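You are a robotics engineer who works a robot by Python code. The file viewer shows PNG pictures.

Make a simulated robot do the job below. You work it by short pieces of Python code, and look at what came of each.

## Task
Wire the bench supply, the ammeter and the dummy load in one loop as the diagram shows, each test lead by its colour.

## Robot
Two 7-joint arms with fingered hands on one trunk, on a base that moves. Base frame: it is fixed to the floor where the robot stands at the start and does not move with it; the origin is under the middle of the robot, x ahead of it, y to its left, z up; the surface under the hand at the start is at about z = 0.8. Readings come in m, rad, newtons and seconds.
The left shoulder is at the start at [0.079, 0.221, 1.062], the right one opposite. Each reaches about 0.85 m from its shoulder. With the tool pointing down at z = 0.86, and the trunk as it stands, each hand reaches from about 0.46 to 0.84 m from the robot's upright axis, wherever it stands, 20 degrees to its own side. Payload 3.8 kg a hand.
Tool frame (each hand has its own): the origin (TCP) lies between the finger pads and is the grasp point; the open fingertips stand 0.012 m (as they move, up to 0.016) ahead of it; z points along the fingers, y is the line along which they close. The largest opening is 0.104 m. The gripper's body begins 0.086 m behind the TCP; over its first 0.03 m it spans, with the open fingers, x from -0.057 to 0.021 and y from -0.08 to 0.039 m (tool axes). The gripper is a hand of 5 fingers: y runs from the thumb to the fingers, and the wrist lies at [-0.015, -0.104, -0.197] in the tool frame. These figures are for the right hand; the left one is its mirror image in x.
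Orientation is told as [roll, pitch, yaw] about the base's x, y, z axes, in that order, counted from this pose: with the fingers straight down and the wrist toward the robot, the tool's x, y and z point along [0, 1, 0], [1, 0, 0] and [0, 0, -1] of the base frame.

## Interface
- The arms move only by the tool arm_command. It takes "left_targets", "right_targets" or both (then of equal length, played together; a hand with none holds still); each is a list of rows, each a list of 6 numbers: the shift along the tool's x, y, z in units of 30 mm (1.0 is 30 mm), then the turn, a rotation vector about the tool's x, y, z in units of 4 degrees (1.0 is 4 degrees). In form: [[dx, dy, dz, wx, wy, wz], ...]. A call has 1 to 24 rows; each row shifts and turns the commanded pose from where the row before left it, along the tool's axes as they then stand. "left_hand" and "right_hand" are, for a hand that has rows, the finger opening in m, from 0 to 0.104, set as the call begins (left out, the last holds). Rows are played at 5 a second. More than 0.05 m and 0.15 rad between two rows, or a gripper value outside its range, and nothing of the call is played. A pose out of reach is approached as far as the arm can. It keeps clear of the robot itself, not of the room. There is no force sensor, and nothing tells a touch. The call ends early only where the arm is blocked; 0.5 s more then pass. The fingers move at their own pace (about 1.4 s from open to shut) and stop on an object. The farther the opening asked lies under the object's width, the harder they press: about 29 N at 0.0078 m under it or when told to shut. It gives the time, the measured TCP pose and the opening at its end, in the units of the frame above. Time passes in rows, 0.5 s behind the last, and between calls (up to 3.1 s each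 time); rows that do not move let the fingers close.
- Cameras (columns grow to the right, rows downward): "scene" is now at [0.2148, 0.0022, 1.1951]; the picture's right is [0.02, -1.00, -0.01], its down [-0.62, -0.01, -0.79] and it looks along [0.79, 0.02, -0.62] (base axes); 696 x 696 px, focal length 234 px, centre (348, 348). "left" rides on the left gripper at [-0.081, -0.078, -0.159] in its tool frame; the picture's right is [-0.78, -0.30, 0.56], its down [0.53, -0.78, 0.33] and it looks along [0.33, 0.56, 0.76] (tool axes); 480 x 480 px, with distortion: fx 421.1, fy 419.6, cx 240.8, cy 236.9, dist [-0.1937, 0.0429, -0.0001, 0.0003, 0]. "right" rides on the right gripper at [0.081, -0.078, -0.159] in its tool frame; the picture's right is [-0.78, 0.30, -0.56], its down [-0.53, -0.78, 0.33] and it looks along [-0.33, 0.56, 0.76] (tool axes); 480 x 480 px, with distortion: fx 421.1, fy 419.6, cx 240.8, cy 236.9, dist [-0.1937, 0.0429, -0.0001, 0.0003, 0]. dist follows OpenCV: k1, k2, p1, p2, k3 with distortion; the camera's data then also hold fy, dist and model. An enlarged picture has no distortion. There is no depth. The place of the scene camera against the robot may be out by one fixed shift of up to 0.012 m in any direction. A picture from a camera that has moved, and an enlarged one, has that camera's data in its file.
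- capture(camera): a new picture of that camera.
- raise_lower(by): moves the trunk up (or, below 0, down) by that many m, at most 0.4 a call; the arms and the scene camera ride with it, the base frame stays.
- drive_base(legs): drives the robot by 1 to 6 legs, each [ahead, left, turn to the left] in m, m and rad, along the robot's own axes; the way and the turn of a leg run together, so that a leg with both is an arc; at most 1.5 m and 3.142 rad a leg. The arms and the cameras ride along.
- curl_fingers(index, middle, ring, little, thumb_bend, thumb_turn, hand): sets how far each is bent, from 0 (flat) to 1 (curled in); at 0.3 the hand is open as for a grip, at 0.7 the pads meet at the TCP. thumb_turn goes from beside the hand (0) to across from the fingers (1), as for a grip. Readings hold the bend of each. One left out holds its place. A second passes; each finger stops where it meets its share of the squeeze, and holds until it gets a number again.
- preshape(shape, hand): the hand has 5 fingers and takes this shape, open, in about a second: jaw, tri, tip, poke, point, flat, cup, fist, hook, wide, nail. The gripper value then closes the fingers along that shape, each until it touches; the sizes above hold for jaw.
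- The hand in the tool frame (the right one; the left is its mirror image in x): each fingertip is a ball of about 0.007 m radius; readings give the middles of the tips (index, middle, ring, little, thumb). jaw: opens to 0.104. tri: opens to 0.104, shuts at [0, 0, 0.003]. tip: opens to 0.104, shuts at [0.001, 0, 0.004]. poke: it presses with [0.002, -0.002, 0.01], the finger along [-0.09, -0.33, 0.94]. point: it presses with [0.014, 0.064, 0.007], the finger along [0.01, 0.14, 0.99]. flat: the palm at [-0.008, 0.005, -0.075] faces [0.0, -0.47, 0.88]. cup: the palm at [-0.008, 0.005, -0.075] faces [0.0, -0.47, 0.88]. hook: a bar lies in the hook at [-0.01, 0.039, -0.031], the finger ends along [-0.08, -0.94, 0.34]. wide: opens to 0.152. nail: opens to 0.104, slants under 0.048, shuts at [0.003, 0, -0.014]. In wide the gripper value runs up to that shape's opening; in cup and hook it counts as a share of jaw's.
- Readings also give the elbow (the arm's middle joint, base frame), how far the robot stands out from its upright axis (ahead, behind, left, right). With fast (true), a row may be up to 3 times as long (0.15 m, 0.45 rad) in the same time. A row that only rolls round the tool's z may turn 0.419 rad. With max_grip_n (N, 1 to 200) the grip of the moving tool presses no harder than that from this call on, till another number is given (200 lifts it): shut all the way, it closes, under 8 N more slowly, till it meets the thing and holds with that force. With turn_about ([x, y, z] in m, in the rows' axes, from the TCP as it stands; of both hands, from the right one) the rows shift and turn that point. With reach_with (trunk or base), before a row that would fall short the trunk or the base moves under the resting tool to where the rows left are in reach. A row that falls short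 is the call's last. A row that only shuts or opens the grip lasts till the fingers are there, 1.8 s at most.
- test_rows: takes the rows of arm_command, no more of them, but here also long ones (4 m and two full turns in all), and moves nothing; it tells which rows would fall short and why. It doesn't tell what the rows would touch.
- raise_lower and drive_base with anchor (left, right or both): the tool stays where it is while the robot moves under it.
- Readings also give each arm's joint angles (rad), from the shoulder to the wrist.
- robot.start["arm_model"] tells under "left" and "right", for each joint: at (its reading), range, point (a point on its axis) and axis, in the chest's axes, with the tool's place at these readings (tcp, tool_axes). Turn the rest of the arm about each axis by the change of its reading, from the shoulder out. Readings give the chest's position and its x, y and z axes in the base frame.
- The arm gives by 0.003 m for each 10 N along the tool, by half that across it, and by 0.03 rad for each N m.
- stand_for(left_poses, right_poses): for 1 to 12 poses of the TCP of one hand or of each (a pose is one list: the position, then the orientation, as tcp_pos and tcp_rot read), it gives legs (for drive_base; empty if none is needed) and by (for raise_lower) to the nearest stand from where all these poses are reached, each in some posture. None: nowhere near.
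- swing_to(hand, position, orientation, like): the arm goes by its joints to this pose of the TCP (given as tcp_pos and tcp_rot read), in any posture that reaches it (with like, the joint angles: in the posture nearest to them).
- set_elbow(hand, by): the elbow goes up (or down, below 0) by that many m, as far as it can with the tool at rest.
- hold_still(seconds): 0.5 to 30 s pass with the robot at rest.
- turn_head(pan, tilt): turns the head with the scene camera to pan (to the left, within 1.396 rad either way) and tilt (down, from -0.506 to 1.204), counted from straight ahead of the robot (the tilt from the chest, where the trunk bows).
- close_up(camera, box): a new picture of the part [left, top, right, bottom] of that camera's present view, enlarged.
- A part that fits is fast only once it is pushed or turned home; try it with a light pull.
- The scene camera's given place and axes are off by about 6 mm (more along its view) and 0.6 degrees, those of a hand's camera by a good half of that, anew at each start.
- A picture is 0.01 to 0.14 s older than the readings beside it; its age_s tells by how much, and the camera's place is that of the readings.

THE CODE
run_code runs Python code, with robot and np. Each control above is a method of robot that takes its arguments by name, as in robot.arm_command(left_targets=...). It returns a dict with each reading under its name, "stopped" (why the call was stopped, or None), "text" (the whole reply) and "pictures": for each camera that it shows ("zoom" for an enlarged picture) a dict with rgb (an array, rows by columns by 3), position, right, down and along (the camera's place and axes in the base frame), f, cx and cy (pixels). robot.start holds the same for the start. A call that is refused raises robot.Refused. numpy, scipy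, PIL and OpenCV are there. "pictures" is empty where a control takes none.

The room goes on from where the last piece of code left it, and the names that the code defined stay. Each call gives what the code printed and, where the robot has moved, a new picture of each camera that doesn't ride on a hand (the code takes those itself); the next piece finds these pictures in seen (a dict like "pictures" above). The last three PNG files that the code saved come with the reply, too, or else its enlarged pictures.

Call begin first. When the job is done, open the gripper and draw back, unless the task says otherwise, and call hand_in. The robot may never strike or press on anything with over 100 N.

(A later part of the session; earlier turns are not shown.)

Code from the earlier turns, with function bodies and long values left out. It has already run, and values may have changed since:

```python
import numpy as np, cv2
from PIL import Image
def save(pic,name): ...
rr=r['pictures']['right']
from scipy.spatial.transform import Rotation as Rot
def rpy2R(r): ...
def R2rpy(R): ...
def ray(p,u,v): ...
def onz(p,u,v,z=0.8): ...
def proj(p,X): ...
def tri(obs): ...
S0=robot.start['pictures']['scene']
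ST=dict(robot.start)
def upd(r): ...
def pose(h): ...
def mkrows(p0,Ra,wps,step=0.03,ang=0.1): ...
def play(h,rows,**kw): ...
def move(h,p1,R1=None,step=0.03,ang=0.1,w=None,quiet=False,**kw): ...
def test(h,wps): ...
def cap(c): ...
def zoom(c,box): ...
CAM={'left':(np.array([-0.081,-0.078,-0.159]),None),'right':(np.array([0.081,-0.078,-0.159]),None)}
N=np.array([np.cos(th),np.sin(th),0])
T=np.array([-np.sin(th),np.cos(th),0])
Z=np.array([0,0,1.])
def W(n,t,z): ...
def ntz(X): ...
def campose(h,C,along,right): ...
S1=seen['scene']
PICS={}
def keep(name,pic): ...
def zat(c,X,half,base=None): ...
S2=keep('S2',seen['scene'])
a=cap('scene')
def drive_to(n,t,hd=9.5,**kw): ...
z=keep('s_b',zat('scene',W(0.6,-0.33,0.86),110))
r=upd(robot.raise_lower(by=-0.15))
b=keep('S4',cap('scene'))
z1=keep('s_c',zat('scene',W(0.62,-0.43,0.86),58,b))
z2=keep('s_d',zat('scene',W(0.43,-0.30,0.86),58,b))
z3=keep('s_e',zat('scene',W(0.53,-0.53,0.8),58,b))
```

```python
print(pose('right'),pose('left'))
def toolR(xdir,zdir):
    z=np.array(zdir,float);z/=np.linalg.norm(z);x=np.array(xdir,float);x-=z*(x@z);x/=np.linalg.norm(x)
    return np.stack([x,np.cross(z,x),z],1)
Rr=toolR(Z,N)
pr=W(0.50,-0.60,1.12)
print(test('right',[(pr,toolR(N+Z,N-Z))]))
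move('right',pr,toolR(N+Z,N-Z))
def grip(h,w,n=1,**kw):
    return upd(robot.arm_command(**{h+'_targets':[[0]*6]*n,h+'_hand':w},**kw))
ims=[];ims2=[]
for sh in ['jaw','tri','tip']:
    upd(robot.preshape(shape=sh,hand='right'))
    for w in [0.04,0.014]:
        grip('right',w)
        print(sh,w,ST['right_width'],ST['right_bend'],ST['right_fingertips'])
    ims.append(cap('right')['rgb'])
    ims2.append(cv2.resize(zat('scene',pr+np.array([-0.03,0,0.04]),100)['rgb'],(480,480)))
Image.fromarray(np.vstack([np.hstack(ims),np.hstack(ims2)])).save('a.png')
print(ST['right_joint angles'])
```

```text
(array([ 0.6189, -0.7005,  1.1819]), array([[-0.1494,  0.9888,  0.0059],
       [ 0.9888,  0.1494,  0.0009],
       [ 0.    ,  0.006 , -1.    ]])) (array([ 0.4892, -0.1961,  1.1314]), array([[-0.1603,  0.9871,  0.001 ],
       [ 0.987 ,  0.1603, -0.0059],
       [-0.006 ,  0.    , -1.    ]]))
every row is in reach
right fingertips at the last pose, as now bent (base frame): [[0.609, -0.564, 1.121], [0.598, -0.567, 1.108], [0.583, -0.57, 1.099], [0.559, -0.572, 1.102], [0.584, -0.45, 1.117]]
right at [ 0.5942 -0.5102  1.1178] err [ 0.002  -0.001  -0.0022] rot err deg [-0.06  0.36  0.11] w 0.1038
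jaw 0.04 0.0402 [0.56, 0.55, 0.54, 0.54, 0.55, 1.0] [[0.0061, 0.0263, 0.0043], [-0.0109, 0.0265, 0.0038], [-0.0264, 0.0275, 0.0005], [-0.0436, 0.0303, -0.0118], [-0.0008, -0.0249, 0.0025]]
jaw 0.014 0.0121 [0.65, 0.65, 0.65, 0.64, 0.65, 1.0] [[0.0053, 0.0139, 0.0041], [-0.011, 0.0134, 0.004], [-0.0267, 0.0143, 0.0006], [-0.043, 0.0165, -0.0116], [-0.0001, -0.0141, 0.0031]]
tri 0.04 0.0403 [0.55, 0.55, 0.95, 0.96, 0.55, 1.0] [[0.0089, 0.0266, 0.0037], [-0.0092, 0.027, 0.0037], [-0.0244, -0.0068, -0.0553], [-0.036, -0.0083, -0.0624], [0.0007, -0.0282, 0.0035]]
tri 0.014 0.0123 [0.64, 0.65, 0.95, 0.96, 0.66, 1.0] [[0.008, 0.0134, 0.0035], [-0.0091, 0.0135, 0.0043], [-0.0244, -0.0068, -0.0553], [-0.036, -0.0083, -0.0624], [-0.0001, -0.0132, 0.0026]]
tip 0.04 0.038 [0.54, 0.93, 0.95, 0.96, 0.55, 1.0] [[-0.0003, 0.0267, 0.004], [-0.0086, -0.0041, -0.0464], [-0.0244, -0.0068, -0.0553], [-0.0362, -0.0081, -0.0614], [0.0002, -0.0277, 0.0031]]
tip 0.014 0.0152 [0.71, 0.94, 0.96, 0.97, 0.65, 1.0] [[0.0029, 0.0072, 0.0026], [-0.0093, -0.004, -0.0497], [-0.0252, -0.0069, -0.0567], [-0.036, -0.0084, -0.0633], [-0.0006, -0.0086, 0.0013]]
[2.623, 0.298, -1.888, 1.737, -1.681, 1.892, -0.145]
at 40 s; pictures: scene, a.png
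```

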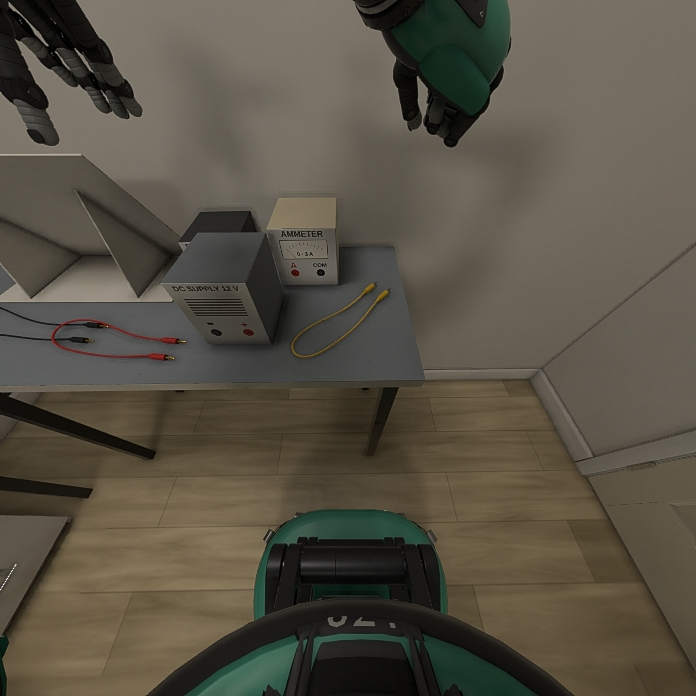

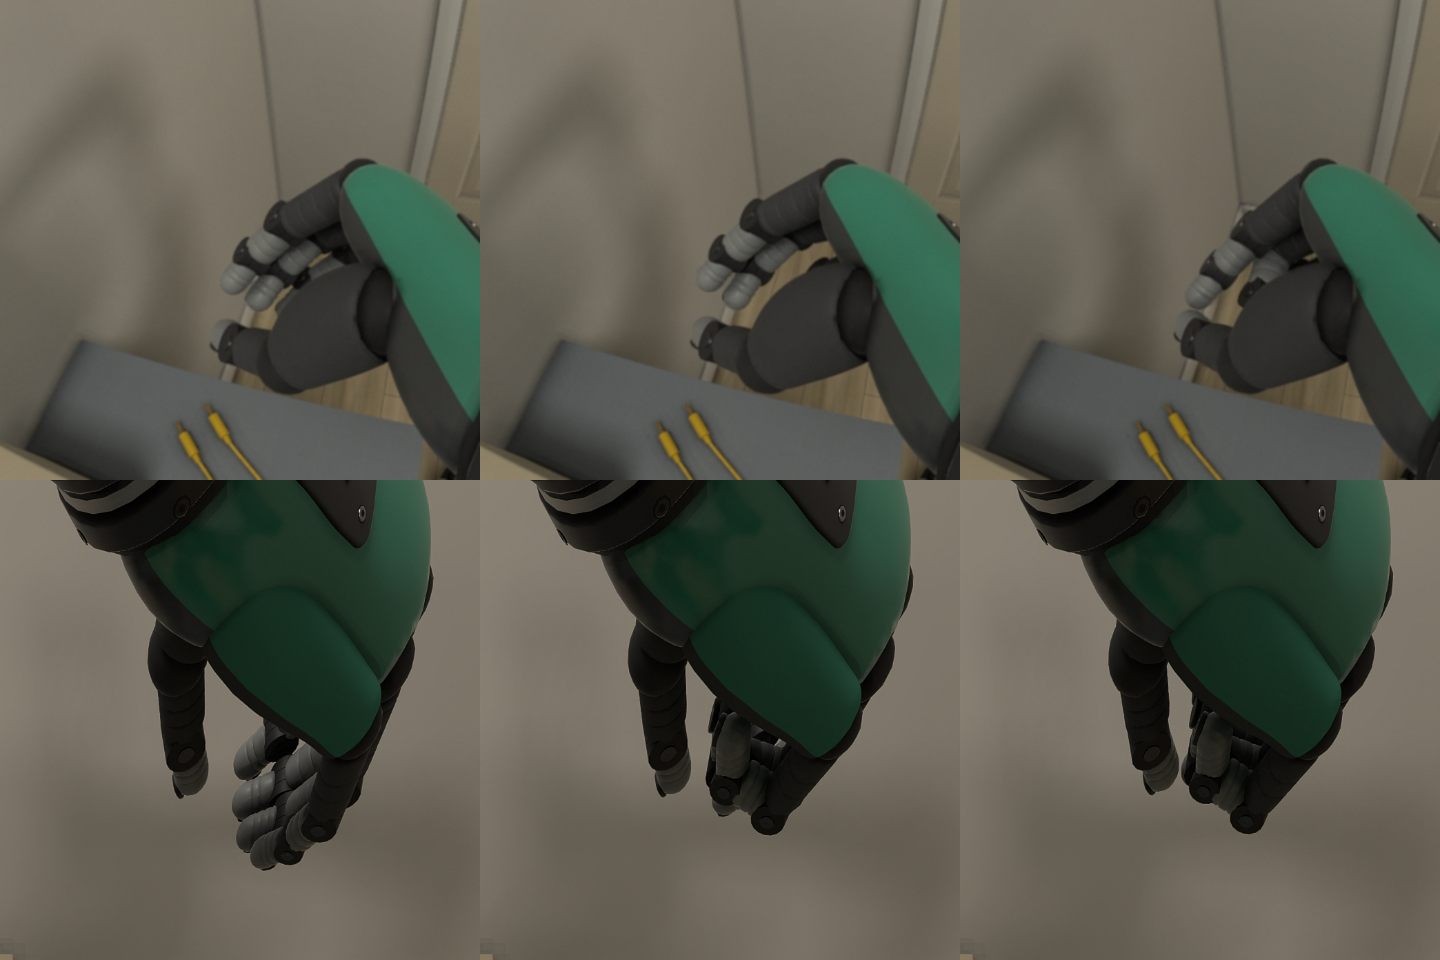

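```python
from scipy.optimize import least_squares
AM=robot.start['arm_model']
def fk(h,q,chest=None):
    m=AM[h];R=np.eye(3);t=np.zeros(3);pts=[]
    for i in range(7):
        a=np.array(m['axis'][i]);a=a/np.linalg.norm(a);c=np.array(m['point'][i])
        pts.append(R@c+t)
        Ri=Rot.from_rotvec(a*(q[i]-m['at'][i])).as_matrix()
        t=t+R@(c-Ri@c);R=R@Ri
    p=R@np.array(m['tcp'])+t;Rt=R@np.array(m['tool_axes']).T
    cp,cR=chest if chest else (np.array(ST['chest position']),np.array(ST['chest axes']).T)
    return cp+cR@p,cR@Rt,np.array(pts)@cR.T+cp
for h in('left','right'):
    p,R,pts=fk(h,ST[h+'_joint angles']);p0,Ra=pose(h)
    print(h,p-p0,np.degrees(Rot.from_matrix(R@Ra.T).as_rotvec()),pts[3],ST[h+'_elbow'])
    print((pts-p0)@Ra)
def ik(h,p,R,q0=None,chest=None,reg=0.002):
    q0=np.array(ST[h+'_joint angles'] if q0 is None else q0);rg=np.array(AM[h]['range'])
    q0=np.clip(q0,rg[:,0]+0.021,rg[:,1]-0.021)
    def f(q):
        a,B,_=fk(h,q,chest);return np.r_[a-p,0.2*Rot.from_matrix(B@R.T).as_rotvec(),reg*(q-q0)]
    s=least_squares(f,q0,bounds=(rg[:,0]+0.02,rg[:,1]-0.02),max_nfev=60)
    return s.x,np.linalg.norm(s.fun[:6])
def rect(pic,O,U,V,half=0.02,res=0.0001):
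    k=int(round(half/res));g=(np.arange(-k,k+1))*res
    X=O+g[None,:,None]*U+g[:,None,None]*V
    uv=proj(pic,X.reshape(-1,3)).reshape(2*k+1,2*k+1,2).astype(np.float32)
    return cv2.remap(pic['rgb'],uv[...,0]-0.5,uv[...,1]-0.5,cv2.INTER_CUBIC)
print(tri([(PICS['s_a'],443,482),(PICS['s_b'],320,513),(PICS['s_d'],482,395)]))
SK={}
SK['S+']=tri([(PICS['s_a'],443,482),(PICS['s_b'],320,513),(PICS['s_d'],482,395)])[0]
SK['S-']=tri([(PICS['s_a'],384,509),(PICS['s_b'],248,513),(PICS['s_d'],292,395)])[0]
SK['COM']=tri([(PICS['s_a'],443,324),(PICS['s_b'],483,359),(PICS['s_c'],426,412)])[0]
SK['A']=tri([(PICS['s_b'],424,359),(PICS['s_c'],274,413),(rr,612-480,285)])[0]
SK['L-']=tri([(PICS['s_a'],198,394),(S0,384.4,352.8),(S1,377,429)])[0]
SK['L+']=tri([(PICS['s_a'],253,372),(S0,407.7,350),(rr,500-480,216)])[0]
for k,v in SK.items():print(k,ntz(v))
```

```text
left [ 0.0003 -0.0008 -0.0003] [ 0.0307  0.082  -0.0197] [ 0.2414 -0.0438  1.0739] [0.2411, -0.0443, 1.0744]
[[-0.0953 -0.4231  0.065 ]
 [-0.0263 -0.4228  0.0646]
 [ 0.0415 -0.3676  0.0687]
 [ 0.1887 -0.2232  0.0553]
 [ 0.1453 -0.1698 -0.0293]
 [ 0.014  -0.1039 -0.1971]
 [ 0.0141 -0.0709 -0.1531]]
right [-0.0001  0.0011  0.0003] [-0.0007  0.0988 -0.0032] [ 0.3568 -0.7513  1.2692] [0.356, -0.7511, 1.2674]
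[[-0.3745  0.0672 -0.2996]
 [-0.3753  0.1363 -0.3003]
 [-0.2919  0.1629 -0.3032]
 [-0.0884  0.1983 -0.3006]
 [-0.0448  0.104  -0.2672]
 [-0.0143 -0.1055 -0.1974]
 [-0.0144 -0.0724 -0.1535]]
(array([ 0.4774, -0.2575,  0.8348]), [0.0017, 0.0007, 0.0024])
S+ [ 0.4284 -0.3328  0.8348]
S- [ 0.4296 -0.272   0.8337]
COM [ 0.6118 -0.4587  0.834 ]
A [ 0.622  -0.398   0.8281]
L- [ 0.6143 -0.1756  0.8541]
L+ [ 0.6465 -0.2425  0.8298]
at 40 s; pictures: none, as the robot has not moved
```

```python
def lookposes(h,C,X,uv,rolls=range(0,360,15)):
    dc=np.array([(uv[0]-240.8)/421,(uv[1]-236.9)/420,1.]);dc/=np.linalg.norm(dc)
    d=(X-C)/np.linalg.norm(X-C)
    Rb=Rot.align_vectors([d],[dc])[0].as_matrix()
    out=[]
    for a in rolls:
        Rc=Rot.from_rotvec(d*np.radians(a)).as_matrix()@Rb
        R=Rot.from_matrix(Rc@CAM[h][1].T).as_matrix();out.append((C-R@CAM[h][0],R))
    return out
def look(h,C,X,uv,verbose=True):
    p0,Ra=pose(h)
    c=sorted(lookposes(h,C,X,uv),key=lambda a:Rot.from_matrix(a[1]@Ra.T).magnitude())
    for p,R in c[:9]:
        q,e=ik(h,p,R)
        if e<0.001:
            if verbose:print('tcp',ntz(p),'turn',np.degrees(Rot.from_matrix(R@Ra.T).magnitude()).round(),'wrist',ntz(fk(h,q)[2][5]),'elbow',ntz(fk(h,q)[2][3]),q.round(2))
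            return p,R
    print('none');return None
upd(robot.preshape(shape='tri',hand='right'));grip('right',0.02)
Xa=W(0.617,-0.43,0.835);Xs=W(0.428,-0.30,0.835)
for C,X in[(W(0.36,-0.50,1.05),Xa),(W(0.40,-0.60,1.05),Xa),(W(0.42,-0.46,1.15),Xa),(W(0.2,-0.45,1.02),Xs),(W(0.25,-0.52,1.08),Xs)]:
    a=look('right',C,X,(130,240))
```

```text
tcp [ 0.4635 -0.463   0.8885] turn 41.0 wrist [ 0.2708 -0.509   0.9926] elbow [ 0.2998 -0.7969  1.1499] [ 2.15  0.28 -2.07  2.16 -2.52  1.43  0.48]
tcp [ 0.4724 -0.4999  0.8987] turn 57.0 wrist [ 0.3032 -0.5997  1.0057] elbow [ 0.2591 -0.9111  1.1033] [ 2.01  0.71 -1.96  2.27 -2.63  1.04  0.41]
tcp [ 0.4704 -0.4335  0.9632] turn 32.0 wrist [ 0.3177 -0.4426  1.1263] elbow [ 0.2867 -0.763   1.1963] [ 2.29  0.17 -1.8   1.85 -1.81  1.47  0.29]
tcp [ 0.2899 -0.3564  0.8741] turn 56.0 wrist [ 0.1085 -0.4498  0.9657] elbow [ 0.3058 -0.6688  1.1124] [ 2.01 -0.16 -1.96  2.27 -2.56  1.71  0.98]
tcp [ 0.2882 -0.391   0.9385] turn 65.0 wrist [ 0.1454 -0.5053  1.0671] elbow [ 0.3093 -0.7862  1.1192] [ 2.    0.25 -1.66  2.47 -2.28  1.46  0.99]
at 44 s; pictures: scene
```

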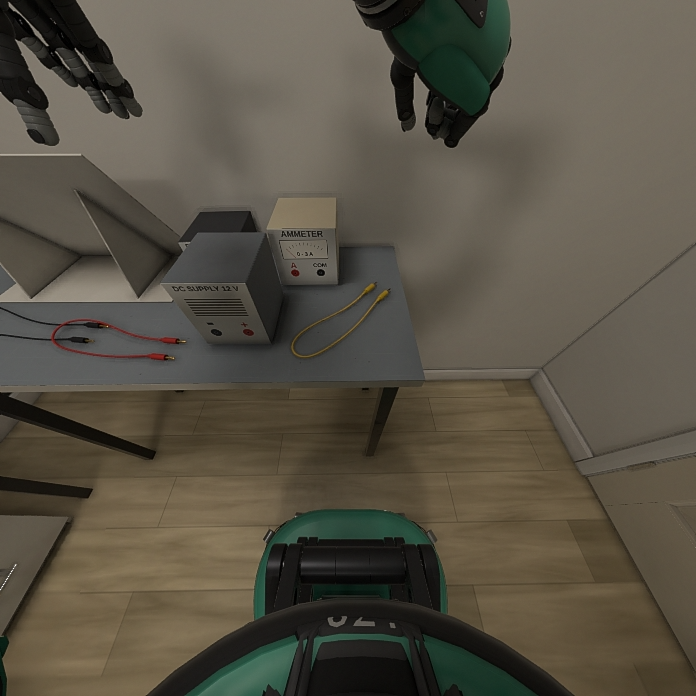

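```python
drive_to(-0.20,-0.40)
upd(robot.turn_head(pan=0,tilt=0.4))
STAND=1
ims=[]
for i,(C,X) in enumerate([(W(0.42,-0.50,1.17),Xa),(W(0.36,-0.50,1.07),Xa),(W(0.40,-0.60,1.07),Xa),(W(0.22,-0.52,1.08),Xs),(W(0.18,-0.40,1.05),Xs)]):
    a=look('right',C,X,(130,240))
    if a is None: continue
    r=move('right',*a)
    if r['stopped']:break
    upd(robot.hold_still(seconds=0.5))
    b=keep(f'R{i}',cap('right'));z=keep(f'r{i}',zat('right',X,100,b))
    ims.append(np.vstack([cv2.resize(b['rgb'],(300,300)),cv2.resize(z['rgb'],(300,300))]))
Image.fromarray(np.hstack(ims)).save('a.png')
```

```text
base n,t,hd [-0.2011 -0.404 ] 9.453803619658583
tcp [ 0.4634 -0.458   0.9843] turn 37.0 wrist [ 0.316  -0.4902  1.1494] elbow [ 0.1189 -0.7534  1.1696] [ 2.25  0.55 -1.89  1.64 -1.79  1.17 -0.29]
right at [ 0.5307 -0.3758  0.9848] err [-0.0019 -0.0006  0.0005] rot err deg [-0.06 -0.2   0.01] w 0.0204
tcp [ 0.4554 -0.4516  0.9066] turn 17.0 wrist [ 0.2664 -0.4863  1.0212] elbow [ 0.1267 -0.7713  1.109 ] [ 2.02  0.62 -1.94  1.87 -2.46  1.11  0.18]
right at [ 0.5236 -0.3684  0.906 ] err [-0.0001  0.0019 -0.0006] rot err deg [0.16 0.17 0.06] w 0.0204
tcp [ 0.4675 -0.5057  0.9129] turn 17.0 wrist [ 0.3024 -0.6037  1.0276] elbow [ 0.0794 -0.8277  1.1202] [ 2.16  0.86 -2.1   1.83 -2.18  0.56 -0.19]
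right at [ 0.5449 -0.4225  0.9135] err [ 0.0003 -0.0009  0.0006] rot err deg [-0.11 -0.09 -0.  ] w 0.0204
tcp [ 0.2738 -0.4092  0.9284] turn 7.0 wrist [ 0.1217 -0.5292  1.0402] elbow [ 0.0622 -0.8446  1.1141] [ 2.1   0.95 -1.96  2.46 -2.49  0.93  0.25]
right at [ 0.3378 -0.3575  0.9295] err [0.0002 0.0009 0.0011] rot err deg [-0.11  0.14  0.26] w 0.0204
tcp [ 0.2753 -0.3323  0.8936] turn 20.0 wrist [ 0.0866 -0.3863  1.0008] elbow [ 0.1586 -0.6885  1.1103] [ 2.01  0.32 -1.92  2.25 -2.53  1.53  0.67]
right at [ 0.3262 -0.2831  0.8935] err [-0.0002 -0.0008 -0.0001] rot err deg [ 0.17 -0.02 -0.18] w 0.0204
at 58 s; pictures: scene, a.png
```

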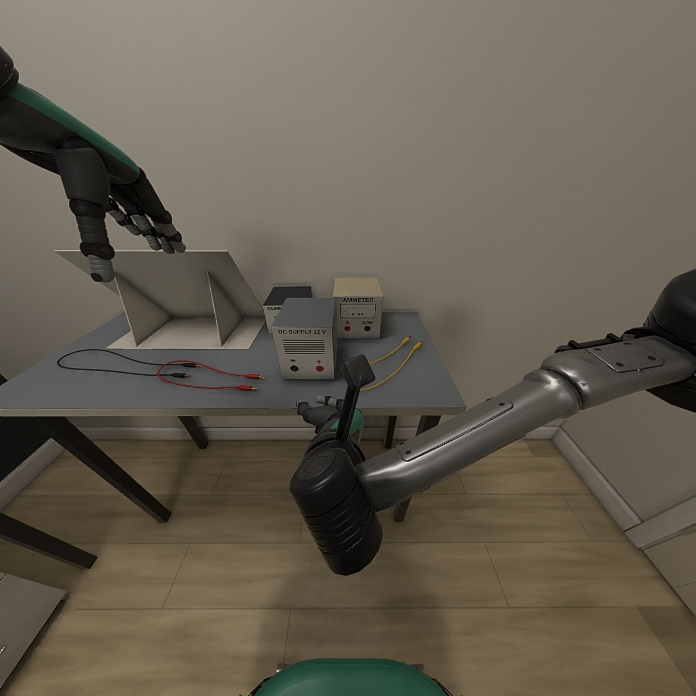

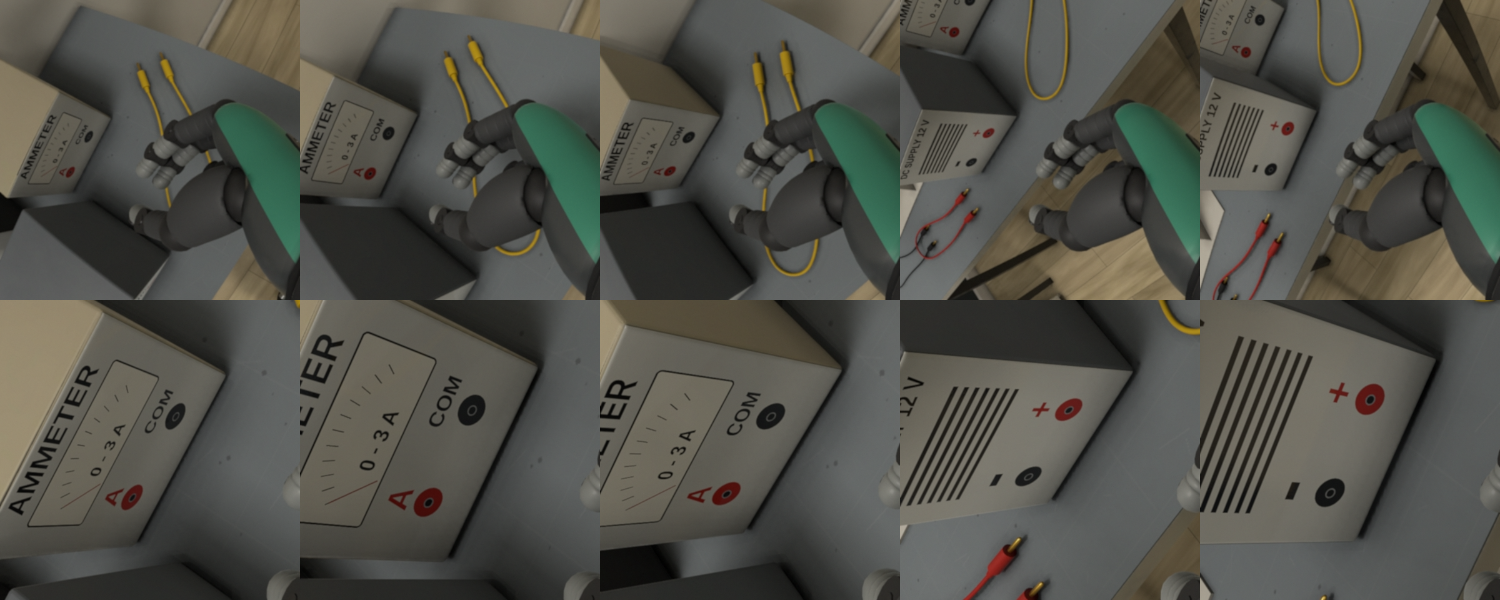

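```python
Xl=W(0.636,-0.205,0.835)
move('left',W(0.30,0.05,1.15))
def shots(h,lst,uv,tag):
    ims=[]
    for i,(C,X) in enumerate(lst):
        a=look(h,C,X,uv)
        if a is None: continue
        r=move(h,*a)
        if r['stopped']:break
        upd(robot.hold_still(seconds=0.5))
        b=keep(f'{tag.upper()}{i}',cap(h));z=keep(f'{tag}{i}',zat(h,X,100,b))
        ims.append(np.vstack([cv2.resize(b['rgb'],(300,300)),cv2.resize(z['rgb'],(300,300))]))
    Image.fromarray(np.hstack(ims)).save('a.png')
move('right',W(0.28,-0.33,1.0))
for C,X in [(W(0.22,-0.22,1.12),Xl),(W(0.30,-0.15,1.15),Xl)]: look('right',C,X,(130,240))
for C,X in [(W(0.25,-0.12,1.12),Xl),(W(0.35,-0.15,1.12),Xl),(W(0.18,-0.2,1.06),Xs),(W(0.25,-0.45,1.15),Xa)]: look('left',C,X,(350,240))
```

```text
left at [0.2863 0.0979 1.1509] err [-0.0013 -0.0009  0.0009] rot err deg [0. 0. 0.] w 0.1039
right at [ 0.3296 -0.2798  0.9991] err [-0.001  -0.0005 -0.0009] rot err deg [-0.15 -0.   -0.05] w 0.0204
tcp [ 0.3422 -0.1995  0.969 ] turn 16.0 wrist [ 0.1371 -0.1949  1.0582] elbow [ 0.1424 -0.5162  1.1303] [ 2.08 -0.28 -1.78  1.46 -2.29  1.7   0.47]
tcp [ 0.3964 -0.1908  0.9851] turn 41.0 wrist [ 0.2079 -0.1794  1.1051] elbow [ 0.1297 -0.4969  1.1449] [ 2.14 -0.35 -1.79  1.13 -2.16  1.58 -0.37]
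tcp [ 0.4074 -0.0964  1.0063] turn 32.0 wrist [ 0.2422 -0.0144  1.1329] elbow [-0.0551  0.1042  1.0558] [ 1.42  1.42 -0.95  1.91  1.43 -0.7   0.28]
tcp [ 0.4876 -0.1186  0.9846] turn 24.0 wrist [ 0.3402 -0.045   1.1359] elbow [0.0496 0.0506 1.0141] [ 1.41  0.99 -0.81  1.54  1.25 -1.    0.23]
tcp [ 0.3245 -0.1988  0.9283] turn 32.0 wrist [ 0.1797 -0.0934  1.0622] elbow [-0.08    0.1091  1.059 ] [ 1.37  1.52 -1.13  2.28  1.13 -0.58  0.75]
tcp [ 0.3892 -0.3852  1.0289] turn 22.0 wrist [ 0.2223 -0.3497  1.1736] elbow [ 0.1436 -0.0633  1.0314] [ 1.63  0.5  -1.06  1.95  0.61 -1.58  1.08]
at 62 s; pictures: scene
```

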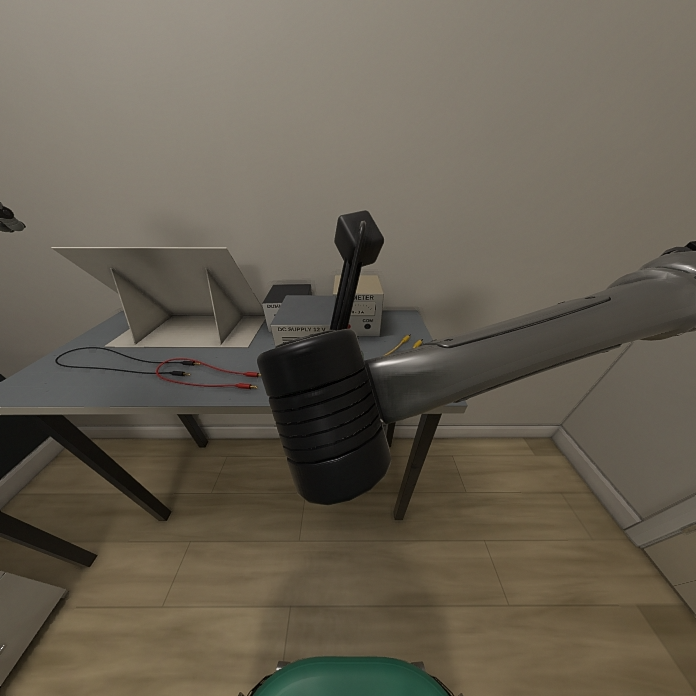

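```python
shots('right',[(W(0.22,-0.21,1.14),Xl),(W(0.28,-0.15,1.18),Xl)],(130,240),'ra')
import shutil;shutil.copy('a.png','b.png')
move('right',W(0.30,-0.30,1.08))
move('right',W(0.35,-0.70,1.08))
upd(robot.preshape(shape='tri',hand='left'));grip('left',0.02)
shots('left',[(W(0.25,-0.12,1.12),Xl),(W(0.33,-0.17,1.12),Xl),(W(0.16,-0.2,1.08),Xs),(W(0.16,-0.33,1.08),Xs),(W(0.25,-0.45,1.15),Xa),(W(0.33,-0.50,1.15),Xa)],(350,240),'la')
```

```text
tcp [ 0.338  -0.1907  0.9856] turn 17.0 wrist [ 0.1363 -0.1798  1.0816] elbow [ 0.1361 -0.5047  1.1357] [ 2.1  -0.32 -1.74  1.39 -2.23  1.73  0.46]
right at [ 0.3669 -0.1323  0.9868] err [0.002  0.     0.0012] rot err deg [0.4  0.04 0.03] w 0.0204
tcp [ 0.3741 -0.1905  1.0137] turn 40.0 wrist [ 0.1878 -0.1817  1.1372] elbow [ 0.1312 -0.5058  1.1529] [ 2.15 -0.31 -1.69  1.2  -2.18  1.66 -0.42]
right at [ 0.4007 -0.126   1.0134] err [ 0.0002  0.0001 -0.0003] rot err deg [-0.09 -0.05 -0.2 ] w 0.0204
right at [ 0.345  -0.2461  1.0795] err [-0.0004  0.0003 -0.0005] rot err deg [ 0.04 -0.12  0.23] w 0.0204
right at [ 0.4603 -0.6328  1.0816] err [-0.0004 -0.0002  0.0016] rot err deg [-0.24  0.17  0.1 ] w 0.0204
tcp [ 0.4074 -0.0964  1.0063] turn 32.0 wrist [ 0.2422 -0.0144  1.1329] elbow [-0.0547  0.1041  1.0541] [ 1.43  1.42 -0.95  1.91  1.44 -0.7   0.28]
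left at [ 0.4189 -0.0292  1.0058] err [ 0.0012 -0.0014 -0.0005] rot err deg [-0.16  0.05 -0.06] w 0.0189
tcp [ 0.4669 -0.1288  0.9866] turn 11.0 wrist [ 0.3089 -0.0661  1.132 ] elbow [0.026  0.0659 1.0271] [ 1.42  1.09 -0.9   1.7   1.14 -0.94  0.51]
left at [ 0.4813 -0.0514  0.9885] err [-0.0005 -0.0014  0.0019] rot err deg [0.15 0.09 0.29] w 0.0189
tcp [ 0.3028 -0.1946  0.9465] turn 11.0 wrist [ 0.1558 -0.0934  1.0814] elbow [-0.1017  0.1116  1.0714] [ 1.33  1.6  -1.04  2.36  1.16 -0.61  0.81]
left at [ 0.3299 -0.1404  0.9467] err [-0.0008  0.0016  0.0002] rot err deg [-0.18 -0.34 -0.1 ] w 0.0189
tcp [ 0.2906 -0.2579  0.9535] turn 21.0 wrist [ 0.1253 -0.2315  1.102 ] elbow [0.0212 0.0694 1.0179] [ 1.39  1.11 -1.    2.49  0.66 -1.47  1.26]
left at [ 0.33   -0.2063  0.954 ] err [0.0008 0.0001 0.0005] rot err deg [0.17 0.11 0.06] w 0.0189
tcp [ 0.3892 -0.3852  1.0289] turn 5.0 wrist [ 0.2222 -0.3497  1.1735] elbow [ 0.1423 -0.0612  1.0365] [ 1.65  0.51 -1.08  1.94  0.62 -1.57  1.09]
left at [ 0.4473 -0.3175  1.0268] err [-0.0001 -0.0018 -0.0021] rot err deg [0.22 0.09 0.26] w 0.0189
tcp [ 0.4486 -0.4133  1.0209] turn 10.0 wrist [ 0.3    -0.4049  1.1879] elbow [ 0.165  -0.1347  1.0568] [ 1.72  0.25 -1.12  1.5   0.63 -1.59  0.94]
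left at [ 0.5112 -0.3333  1.021 ] err [0.0005 0.0003 0.0001] rot err deg [ 0.26  0.16 -0.49] w 0.0189
at 87 s; pictures: scene, b.png, a.png
```

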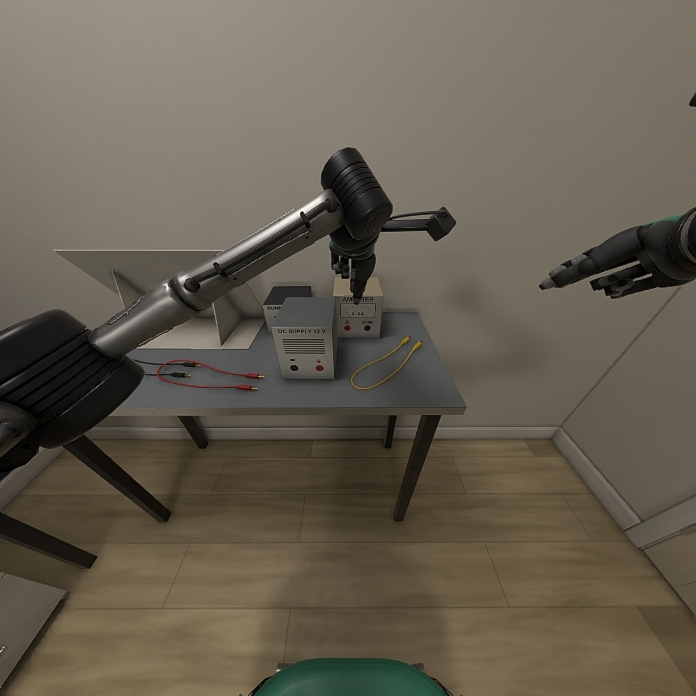

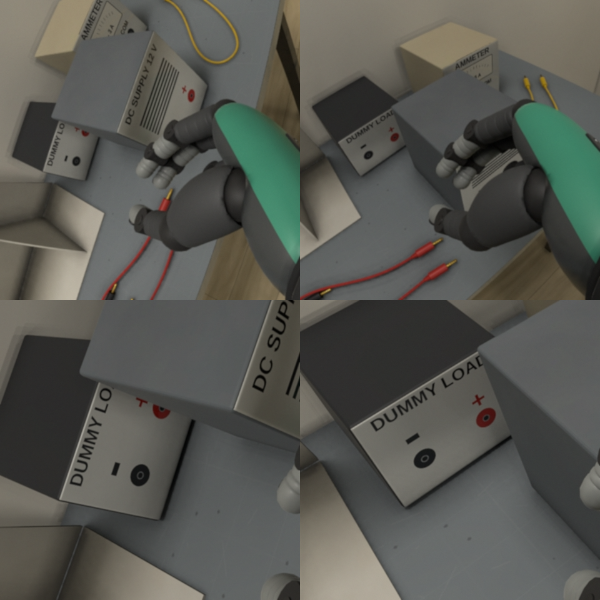

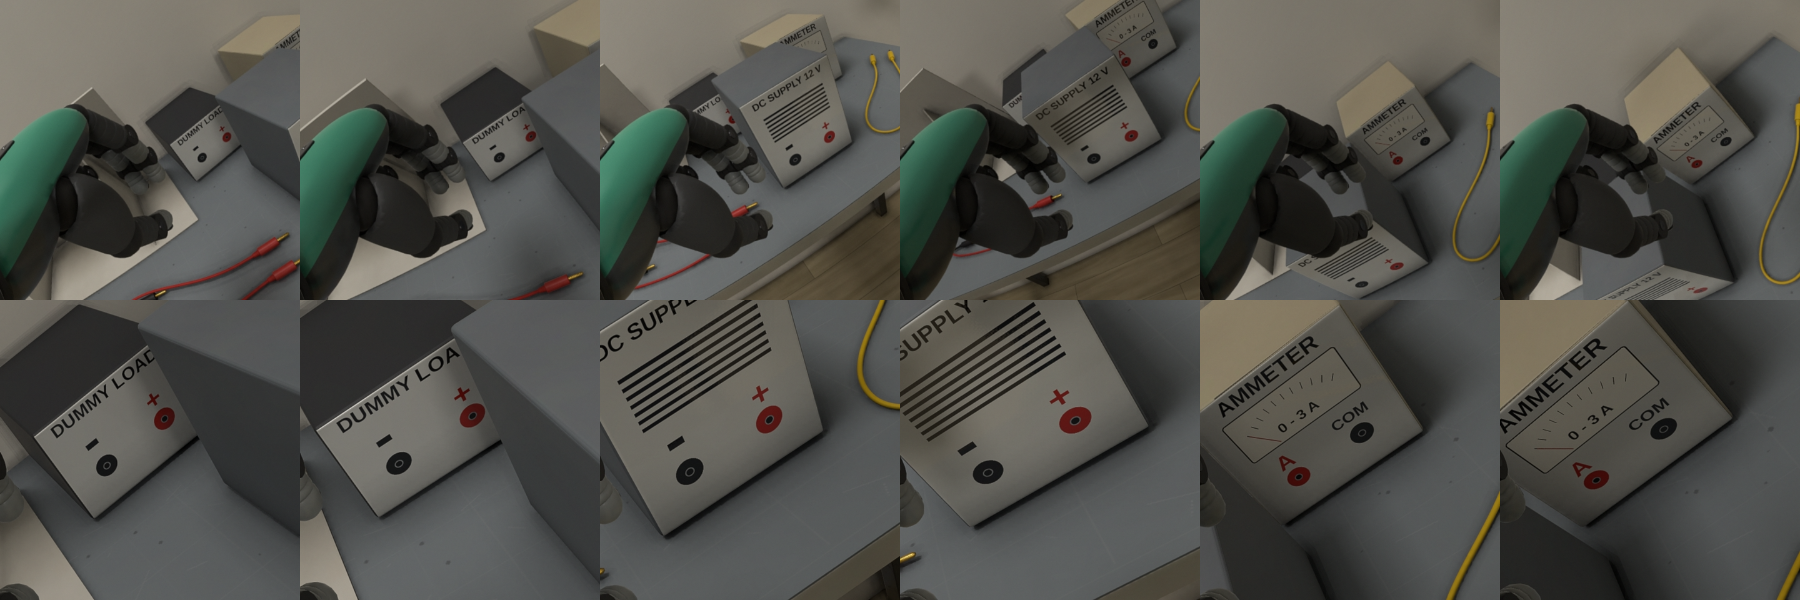

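```python
move('left',W(0.36,-0.35,1.10)); move('left',W(0.33,-0.05,1.12))
b=keep('S5',cap('scene'))
keep('s_f',zat('scene',W(0.52,-0.36,0.86),58,b))
SK['L-']=W(0.638,-0.178,0.834);SK['L+']=W(0.638,-0.238,0.834);SK['A']=W(0.615,-0.398,0.834);SK['COM']=W(0.615,-0.458,0.834)
def findsock(pic,X,half=0.024):
    res=0.0002
    im=rect(pic,X,-T,-Z,half,res);g=cv2.GaussianBlur(im[...,1].astype(np.float32),(0,0),1.0)
    k=im.shape[0]//2
    yy,xx=np.mgrid[-65:66,-65:66];rad=np.hypot(xx,yy)*res
    tm=np.clip((rad-0.0098)/0.0008,-1,1).astype(np.float32)
    mask=((rad>0.006)&(rad<0.0128)).astype(np.float32)
    m=cv2.matchTemplate(g,tm,cv2.TM_CCOEFF_NORMED,mask=mask);m[~np.isfinite(m)]=0
    y,x=np.unravel_index(m.argmax(),m.shape);sc=m.max();c=np.array([x+65.,y+65.])
    for it in range(2):
        ang=np.linspace(0,2*np.pi,72,endpoint=False);rs=np.arange(38,62,0.25)
        P=cv2.remap(g,(c[0]+np.cos(ang)[:,None]*rs).astype(np.float32),(c[1]+np.sin(ang)[:,None]*rs).astype(np.float32),cv2.INTER_LINEAR)
        lo=P[:,:12].mean(1,keepdims=True);hi=P[:,-12:].mean(1,keepdims=True)
        e=rs[-1]-np.clip((P-lo)/np.maximum(hi-lo,1),0,1).sum(1)*0.25
        A=np.c_[np.ones(72),np.cos(ang),np.sin(ang)]
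        s=np.linalg.lstsq(A,e,rcond=None)[0];c+=s[1:];rms=np.std(e-A@s)
    Xp=X-T*(c[0]-k)*res-Z*(c[1]-k)*res
    cv2.circle(im,(int(c[0]),int(c[1])),int(s[0]),(0,255,0),1)
    return proj(pic,Xp),sc,s[0]*res,rms*res,im
OBS=[];ims=[]
names=[n for n in PICS if n[0].islower()]+['R3','R4','LA3','RA0']
for n in names:
    pic=PICS[n]
    for k,X in SK.items():
        uv=proj(pic,X);Wd=pic['rgb'].shape[0]
        if not(15<uv[0]<Wd-15 and 15<uv[1]<Wd-15):continue
        uv,sc,rad,rms,im=findsock(pic,X)
        if sc>0.85 and rms<0.0004:
            OBS.append((n,k,uv));print(n,k,uv.round(1),round(sc,2),round(rad,4),round(rms*1000,2))
            ims.append(cv2.resize(im,(120,120)))
while len(ims)%10:ims.append(np.zeros((120,120,3),np.uint8))
Image.fromarray(np.vstack([np.hstack(ims[i:i+10]) for i in range(0,len(ims),10)])).save('a.png')
```

```text
left at [ 0.4108 -0.285   1.1016] err [-0.002   0.0008  0.0016] rot err deg [-0.33 -0.03 -0.03] w 0.0189
left at [0.3339 0.0045 1.1208] err [ 0.0002 -0.0007  0.0008] rot err deg [-0.01  0.06 -0.11] w 0.0189
s_a S+ [442.4 482.5] 0.99 0.0096 0.13
s_a S- [384.3 508.5] 0.98 0.0096 0.12
s_a L- [198.  393.7] 0.97 0.0094 0.19
s_a L+ [253.  372.8] 0.96 0.0094 0.21
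s_b S+ [320.8 512.7] 0.98 0.0095 0.13
s_b S- [248.3 513. ] 0.98 0.0096 0.21
s_b COM [483.5 358.7] 0.98 0.0096 0.15
s_b A [424.2 359.4] 0.98 0.0095 0.11
s_c COM [426.5 412.1] 0.98 0.0096 0.04
s_c A [275.1 413.5] 0.97 0.0096 0.04
s_d S+ [482.9 394.7] 0.97 0.0095 0.05
s_d S- [293.2 395.4] 0.97 0.0096 0.07
s_e COM [168.5 136.1] 0.98 0.0096 0.04
r0 COM [280.8 186.4] 0.96 0.0093 0.1
r0 A [211.5 315.9] 0.95 0.0092 0.05
r1 COM [275.  176.5] 0.96 0.0093 0.06
r1 A [205.5 323.8] 0.96 0.0093 0.04
r2 COM [273.4 186.4] 0.95 0.0092 0.06
r2 A [202.5 309.9] 0.94 0.0091 0.04
r3 S+ [270.2 175.7] 0.91 0.009 0.06
r3 S- [205.6 282.3] 0.9 0.009 0.08
r4 S+ [272.3 159.3] 0.94 0.0092 0.05
r4 S- [208.3 308.5] 0.94 0.0092 0.07
ra0 L- [224.3 280.5] 0.94 0.0092 0.09
ra1 L- [199.7 253.5] 0.93 0.0091 0.13
ra1 L+ [297.7 188.4] 0.9 0.0091 0.11
la0 L- [171.  264.8] 0.95 0.0093 0.12
la0 L+ [263.1 190. ] 0.92 0.0092 0.11
la1 L- [158.4 261.6] 0.95 0.0093 0.14
la1 L+ [275.8 185.1] 0.89 0.0092 0.14
la2 S+ [270.8 191.4] 0.95 0.0093 0.03
la2 S- [143.7 274.6] 0.94 0.0093 0.04
la3 S+ [280.5 192.7] 0.95 0.0093 0.03
la3 S- [141.  275.7] 0.95 0.0094 0.04
la4 COM [259.2 212.5] 0.97 0.0094 0.06
la4 A [158.2 282.7] 0.97 0.0094 0.03
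la5 COM [261.9 206.3] 0.97 0.0094 0.06
la5 A [154.3 287.9] 0.96 0.0094 0.04
s_f S+ [274.4 527.2] 0.98 0.0095 0.04
s_f S- [122.4 526.4] 0.97 0.0096 0.06
s_f COM [560.9 286.6] 0.97 0.0096 0.05
s_f A [441.1 286.8] 0.98 0.0096 0.05
R3 S+ [141.8 213.1] 0.91 0.0092 0.11
R3 S- [114.3 259.9] 0.9 0.0092 0.15
R3 A [86.9 51.7] 0.94 0.0093 0.06
R4 S+ [140.6 205.9] 0.94 0.0093 0.05
R4 S- [113.4 271.2] 0.94 0.0092 0.05
R4 COM [95.8 32.1] 0.95 0.0094 0.06
R4 A [73.7 83.9] 0.95 0.0094 0.05
LA3 S+ [370.3 217.6] 0.97 0.0093 0.05
LA3 S- [310.3 253.9] 0.97 0.0093 0.06
LA3 COM [404.9  70.4] 0.98 0.0094 0.08
LA3 A [362.  99.] 0.93 0.0093 0.2
RA0 S+ [306.2 153.1] 0.92 0.0093 0.15
RA0 L- [122.3 257.9] 0.93 0.0094 0.06
at 91 s; pictures: scene, a.png
```

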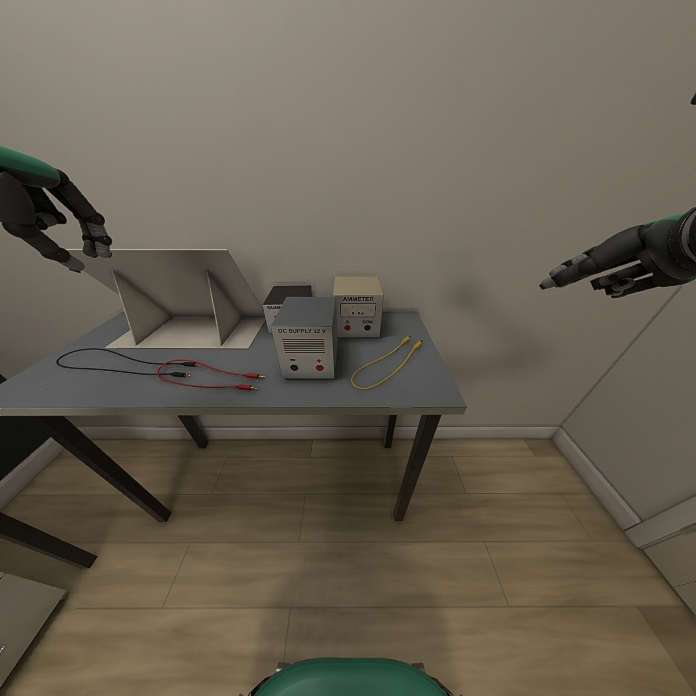

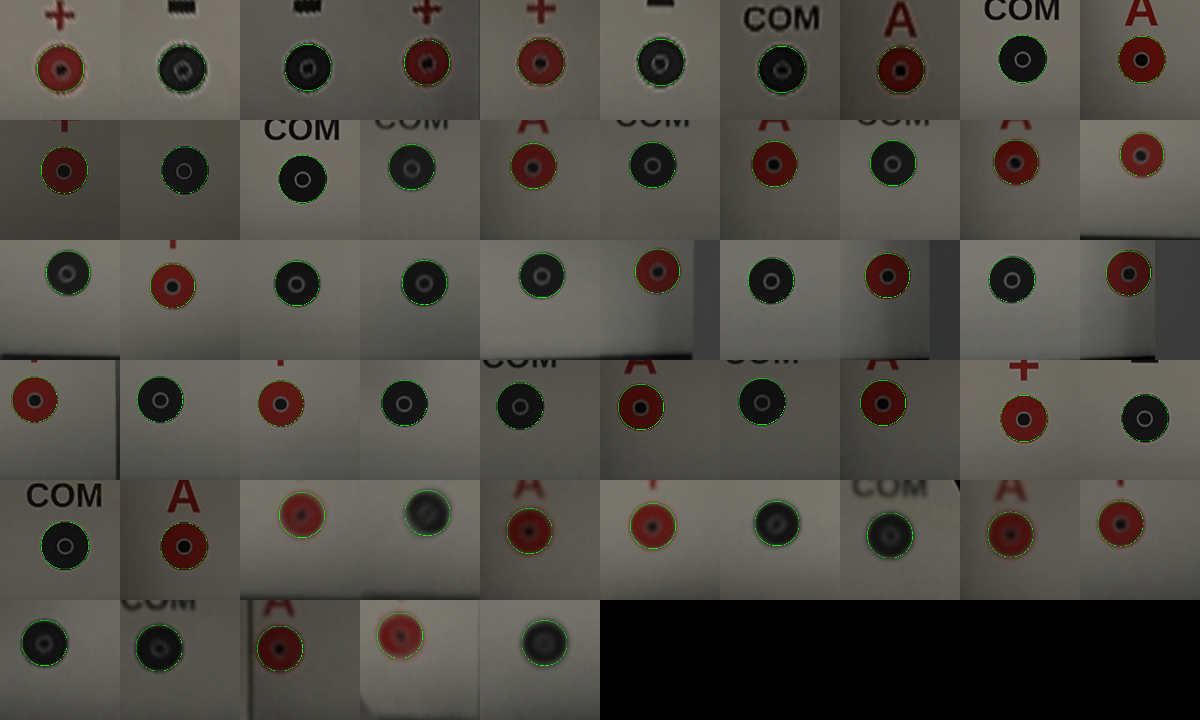

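```python
def camof(n): return {'s':'scene','r':'right','l':'left'}[n[0].lower()]
def Rc(pic): return np.stack([pic['right'],pic['down'],pic['along']],1)
for h in('left','right'):
    ts=[];rs=[]
    for n,pic in PICS.items():
        if camof(n)==h and n[0].isupper():
            p=np.array(pic['st'][h+'_tcp_pos']);R=rpy2R(pic['st'][h+'_tcp_rot'])
            ts.append(R.T@(pic['position']-p));rs.append(R.T@Rc(pic))
    ts=np.array(ts);rm=Rot.from_matrix(np.array(rs));mean=rm.mean()
    print(h,ts.mean(0),ts.std(0),np.degrees((rm*mean.inv()).as_rotvec().std(0)))
    print(mean.as_matrix())
    CAM[h]=(ts.mean(0),mean.as_matrix())
def corr(pic,c):
    q=dict(pic);R=Rc(pic);q['position']=pic['position']+R@c[:3]
    R=R@Rot.from_rotvec(c[3:6]).as_matrix();q['right'],q['down'],q['along']=R.T;return q
keys=list(SK);cams=['scene','left','right']
def grp(n): return {'s_d':'s_c','s_e':'s_c'}.get(n,n.lower())
G=sorted(set(grp(o[0]) for o in OBS))
def ba(sp,sr):
    def f(x):
        P=x[:18].reshape(6,3);C=x[18:36].reshape(3,6);D=x[36:].reshape(-1,6);r=[]
        for n,k,uv in OBS:
            q=corr(PICS[n],C[cams.index(camof(n))]+D[G.index(grp(n))])
            r+=list((proj(q,P[keys.index(k)])-uv)/0.4)
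        r+=list(C[0]/np.r_[[0.006]*3,[0.01]*3])+list(C[1]/np.r_[[0.003]*3,[0.005]*3])+list(C[2]/np.r_[[0.003]*3,[0.005]*3])
        r+=list((D/np.r_[[sp]*3,[sr]*3]).ravel())
        return np.array(r)
    x0=np.r_[np.array([SK[k] for k in keys]).ravel(),np.zeros(18+6*len(G))]
    s=least_squares(f,x0,x_scale=0.001)
    print('cost',s.cost,'px rms',np.std(s.fun[:2*len(OBS)])*0.4)
    cov=np.linalg.inv(s.jac.T@s.jac);sd=np.sqrt(np.diag(cov))
    for i,k in enumerate(keys):print(k,ntz(s.x[3*i:3*i+3]),sd[3*i:3*i+3])
    print(s.x[18:36].reshape(3,6));print(sd[18:36].reshape(3,6));print('D',s.x[36:].reshape(-1,6).std(0))
    return s
s1=ba(0.00005,0.0001);s2=ba(0.0004,0.001)
```

```text
left [-0.0816 -0.0787 -0.1591] [0.0004 0.0005 0.0004] [0.0908 0.0771 0.0613]
[[-0.7758  0.5353  0.334 ]
 [-0.2965 -0.7765  0.556 ]
 [ 0.557   0.3323  0.7611]]
right [ 0.0821 -0.0785 -0.159 ] [0.0005 0.0008 0.0014] [0.0613 0.0903 0.0575]
[[-0.7767 -0.5344 -0.3334]
 [ 0.2957 -0.7768  0.5561]
 [-0.5561  0.3333  0.7613]]
cost 173.4335729889766 px rms 0.5955279688194509
S+ [ 0.433  -0.3275  0.8382] [0.0003 0.0003 0.0003]
S- [ 0.4336 -0.2672  0.838 ] [0.0003 0.0003 0.0003]
COM [ 0.6157 -0.4532  0.8396] [0.0003 0.0003 0.0004]
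A [ 0.6154 -0.3933  0.8395] [0.0003 0.0003 0.0003]
L- [ 0.6431 -0.1777  0.8377] [0.001  0.0003 0.0008]
L+ [ 0.6441 -0.2376  0.8393] [0.0014 0.0004 0.0013]
[[-0.0075  0.0027  0.0017  0.0133  0.0015  0.0013]
 [ 0.0001 -0.0007 -0.0022  0.0021  0.0033 -0.0001]
 [ 0.      0.0019 -0.0038  0.003   0.0003 -0.0069]]
[[0.0007 0.0006 0.0003 0.0008 0.0009 0.0007]
 [0.0007 0.0007 0.0008 0.0015 0.0015 0.0014]
 [0.0006 0.0006 0.0005 0.0012 0.0012 0.001 ]]
D [0.0001 0.0001 0.     0.0001 0.0001 0.    ]
cost 16.050461411489803 px rms 0.1085119607134008
S+ [ 0.4331 -0.3271  0.8383] [0.0009 0.001  0.0009]
S- [ 0.4336 -0.2669  0.8383] [0.0009 0.001  0.0009]
COM [ 0.6159 -0.4527  0.8391] [0.001  0.001  0.0011]
A [ 0.6158 -0.3927  0.8391] [0.001 0.001 0.001]
L- [ 0.6415 -0.1772  0.8388] [0.0021 0.001  0.0018]
L+ [ 0.6439 -0.2372  0.8389] [0.0027 0.001  0.0023]
[[-0.0077  0.0013  0.0015  0.0108  0.0013  0.0012]
 [ 0.0005 -0.0012 -0.0013  0.0007  0.0022  0.0027]
 [-0.0004  0.0022 -0.0031  0.0025  0.0005 -0.0062]]
[[0.0016 0.0016 0.0013 0.0021 0.0022 0.0017]
 [0.0014 0.0013 0.0013 0.0026 0.0028 0.002 ]
 [0.0013 0.0012 0.0011 0.0022 0.0024 0.0017]]
D [0.0002 0.0002 0.0001 0.0004 0.0005 0.0001]
at 91 s; pictures: none, as the robot has not moved
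```

```python
s=ba(0.0002,0.0005)
for i,k in enumerate(keys):SK[k]=s.x[3*i:3*i+3].copy()
CC={c:s.x[18+6*i:24+6*i].copy() for i,c in enumerate(cams)}
def cp(n): return corr(PICS[n],CC[camof(n)])
_cap,_zoom=cap,zoom
def capc(c): return corr(_cap(c),CC[c])
def zc(c,X,half,b=None):
    b=b if b is not None else capc(c)
    return corr(zat(c,X,half,b),CC[c])
def T3(*o):
    X,e=tri([(cp(n),u,v) for n,u,v in o]);return ntz(X),e
print('sup TFL',T3(('s_a',352,433),('s_b',160,421)))
print('sup TFR',T3(('s_a',491,378),('s_b',335,421),('s_d',466,102)))
print('sup TBL',T3(('s_a',270,320),('s_b',220,294)))
print('sup TBR',T3(('s_a',395,281),('s_b',369,293),('s_c',100,176)))
print('sup BFL',T3(('s_a',350,544),('s_b',222,535),('s_d',244,460)))
print('sup BFR',T3(('s_a',468,491),('s_b',368,535),('s_d',617,459)))
print('load TFL',T3(('s_a',157,357),('s_b',165,297)))
print('load TBL',T3(('s_a',103,274),('s_b',206,214)))
print('load TBR',T3(('s_a',216,241),('s_b',323,211)))
print('amm TFL',T3(('s_a',368,273),('s_b',369,279),('s_c',107,153)))
print('amm TFR',T3(('s_a',482,236),('s_b',521,277),('s_c',514,151)))
print('amm TBR',T3(('s_a',405,175),('s_b',521,191)))
print('board TR',T3(('s_a',81,235),('s_b',23,167)))
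print('board base FR',T3(('s_a',158,501),('s_b',131,427)))
print('red tip1',T3(('s_a',302,565),('s_b',173,533),('s_d',114,452)))
print('red tip2',T3(('s_a',317,605),('s_b',151,574),('s_d',48,549)))
def topview(pic,n0,t0,half,z,res):
    return rect(pic,W(n0,t0,z),-T,-N,half,res)
ims=[topview(cp(n),0.58,-0.53,0.07,0.8,0.0003) for n in('s_e','s_c','R2','la5')]
Image.fromarray(np.hstack(ims)).save('a.png')
```

```text
cost 36.56401754134078 px rms 0.15896480394727433
S+ [ 0.433  -0.3272  0.8384] [0.0005 0.0006 0.0006]
S- [ 0.4335 -0.267   0.8383] [0.0006 0.0006 0.0006]
COM [ 0.6157 -0.4529  0.8394] [0.0006 0.0006 0.0007]
A [ 0.6156 -0.393   0.8393] [0.0006 0.0006 0.0006]
L- [ 0.642  -0.1774  0.8385] [0.0016 0.0006 0.0013]
L+ [ 0.6442 -0.2374  0.8389] [0.0021 0.0007 0.0018]
[[-0.008   0.0019  0.0012  0.0118  0.0019  0.0011]
 [ 0.0002 -0.001  -0.0017  0.0014  0.0029  0.0019]
 [-0.0001  0.0022 -0.0034  0.003  -0.     -0.0064]]
[[0.0012 0.0011 0.0008 0.0015 0.0016 0.0012]
 [0.0011 0.0011 0.001  0.0022 0.0023 0.0016]
 [0.001  0.0009 0.0008 0.0018 0.0019 0.0013]]
D [0.0002 0.0001 0.     0.0004 0.0004 0.0001]
sup TFL (array([ 0.4353, -0.2336,  0.9508]), [0.0002, 0.0002])
sup TFR (array([ 0.4335, -0.3606,  0.9512]), [0.0001, 0.0004, 0.0004])
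sup TBL (array([ 0.5789, -0.2338,  0.955 ]), [0.0005, 0.0005])
sup TBR (array([ 0.5814, -0.3616,  0.9521]), [0.0002, 0.0, 0.0002])
sup BFL (array([ 0.4353, -0.235 ,  0.8047]), [0.0014, 0.0007, 0.0007])
sup BFR (array([ 0.4337, -0.3607,  0.8047]), [0.0009, 0.0006, 0.0003])
load TFL (array([ 0.6404, -0.1455,  0.9024]), [0.0001, 0.0001])
load TBL (array([ 0.7882, -0.1377,  0.9037]), [0.0008, 0.0008])
load TBR (array([ 0.7983, -0.2655,  0.9   ]), [0.0006, 0.0006])
amm TFL (array([ 0.6169, -0.3539,  0.9413]), [0.0002, 0.0008, 0.0007])
amm TFR (array([ 0.6195, -0.4924,  0.9404]), [0.0004, 0.0012, 0.0009])
amm TBR (array([ 0.7677, -0.4914,  0.941 ]), [0.0005, 0.0005])
board TR (array([ 0.6032, -0.1045,  1.0642]), [0.0003, 0.0003])
board base FR (array([ 0.5639, -0.1043,  0.8008]), [0.001, 0.001])
red tip1 (array([ 0.439 , -0.1899,  0.803 ]), [0.0003, 0.0012, 0.001])
red tip2 (array([ 0.4002, -0.1843,  0.8018]), [0.0004, 0.0018, 0.0015])
at 91 s; pictures: a.png
```

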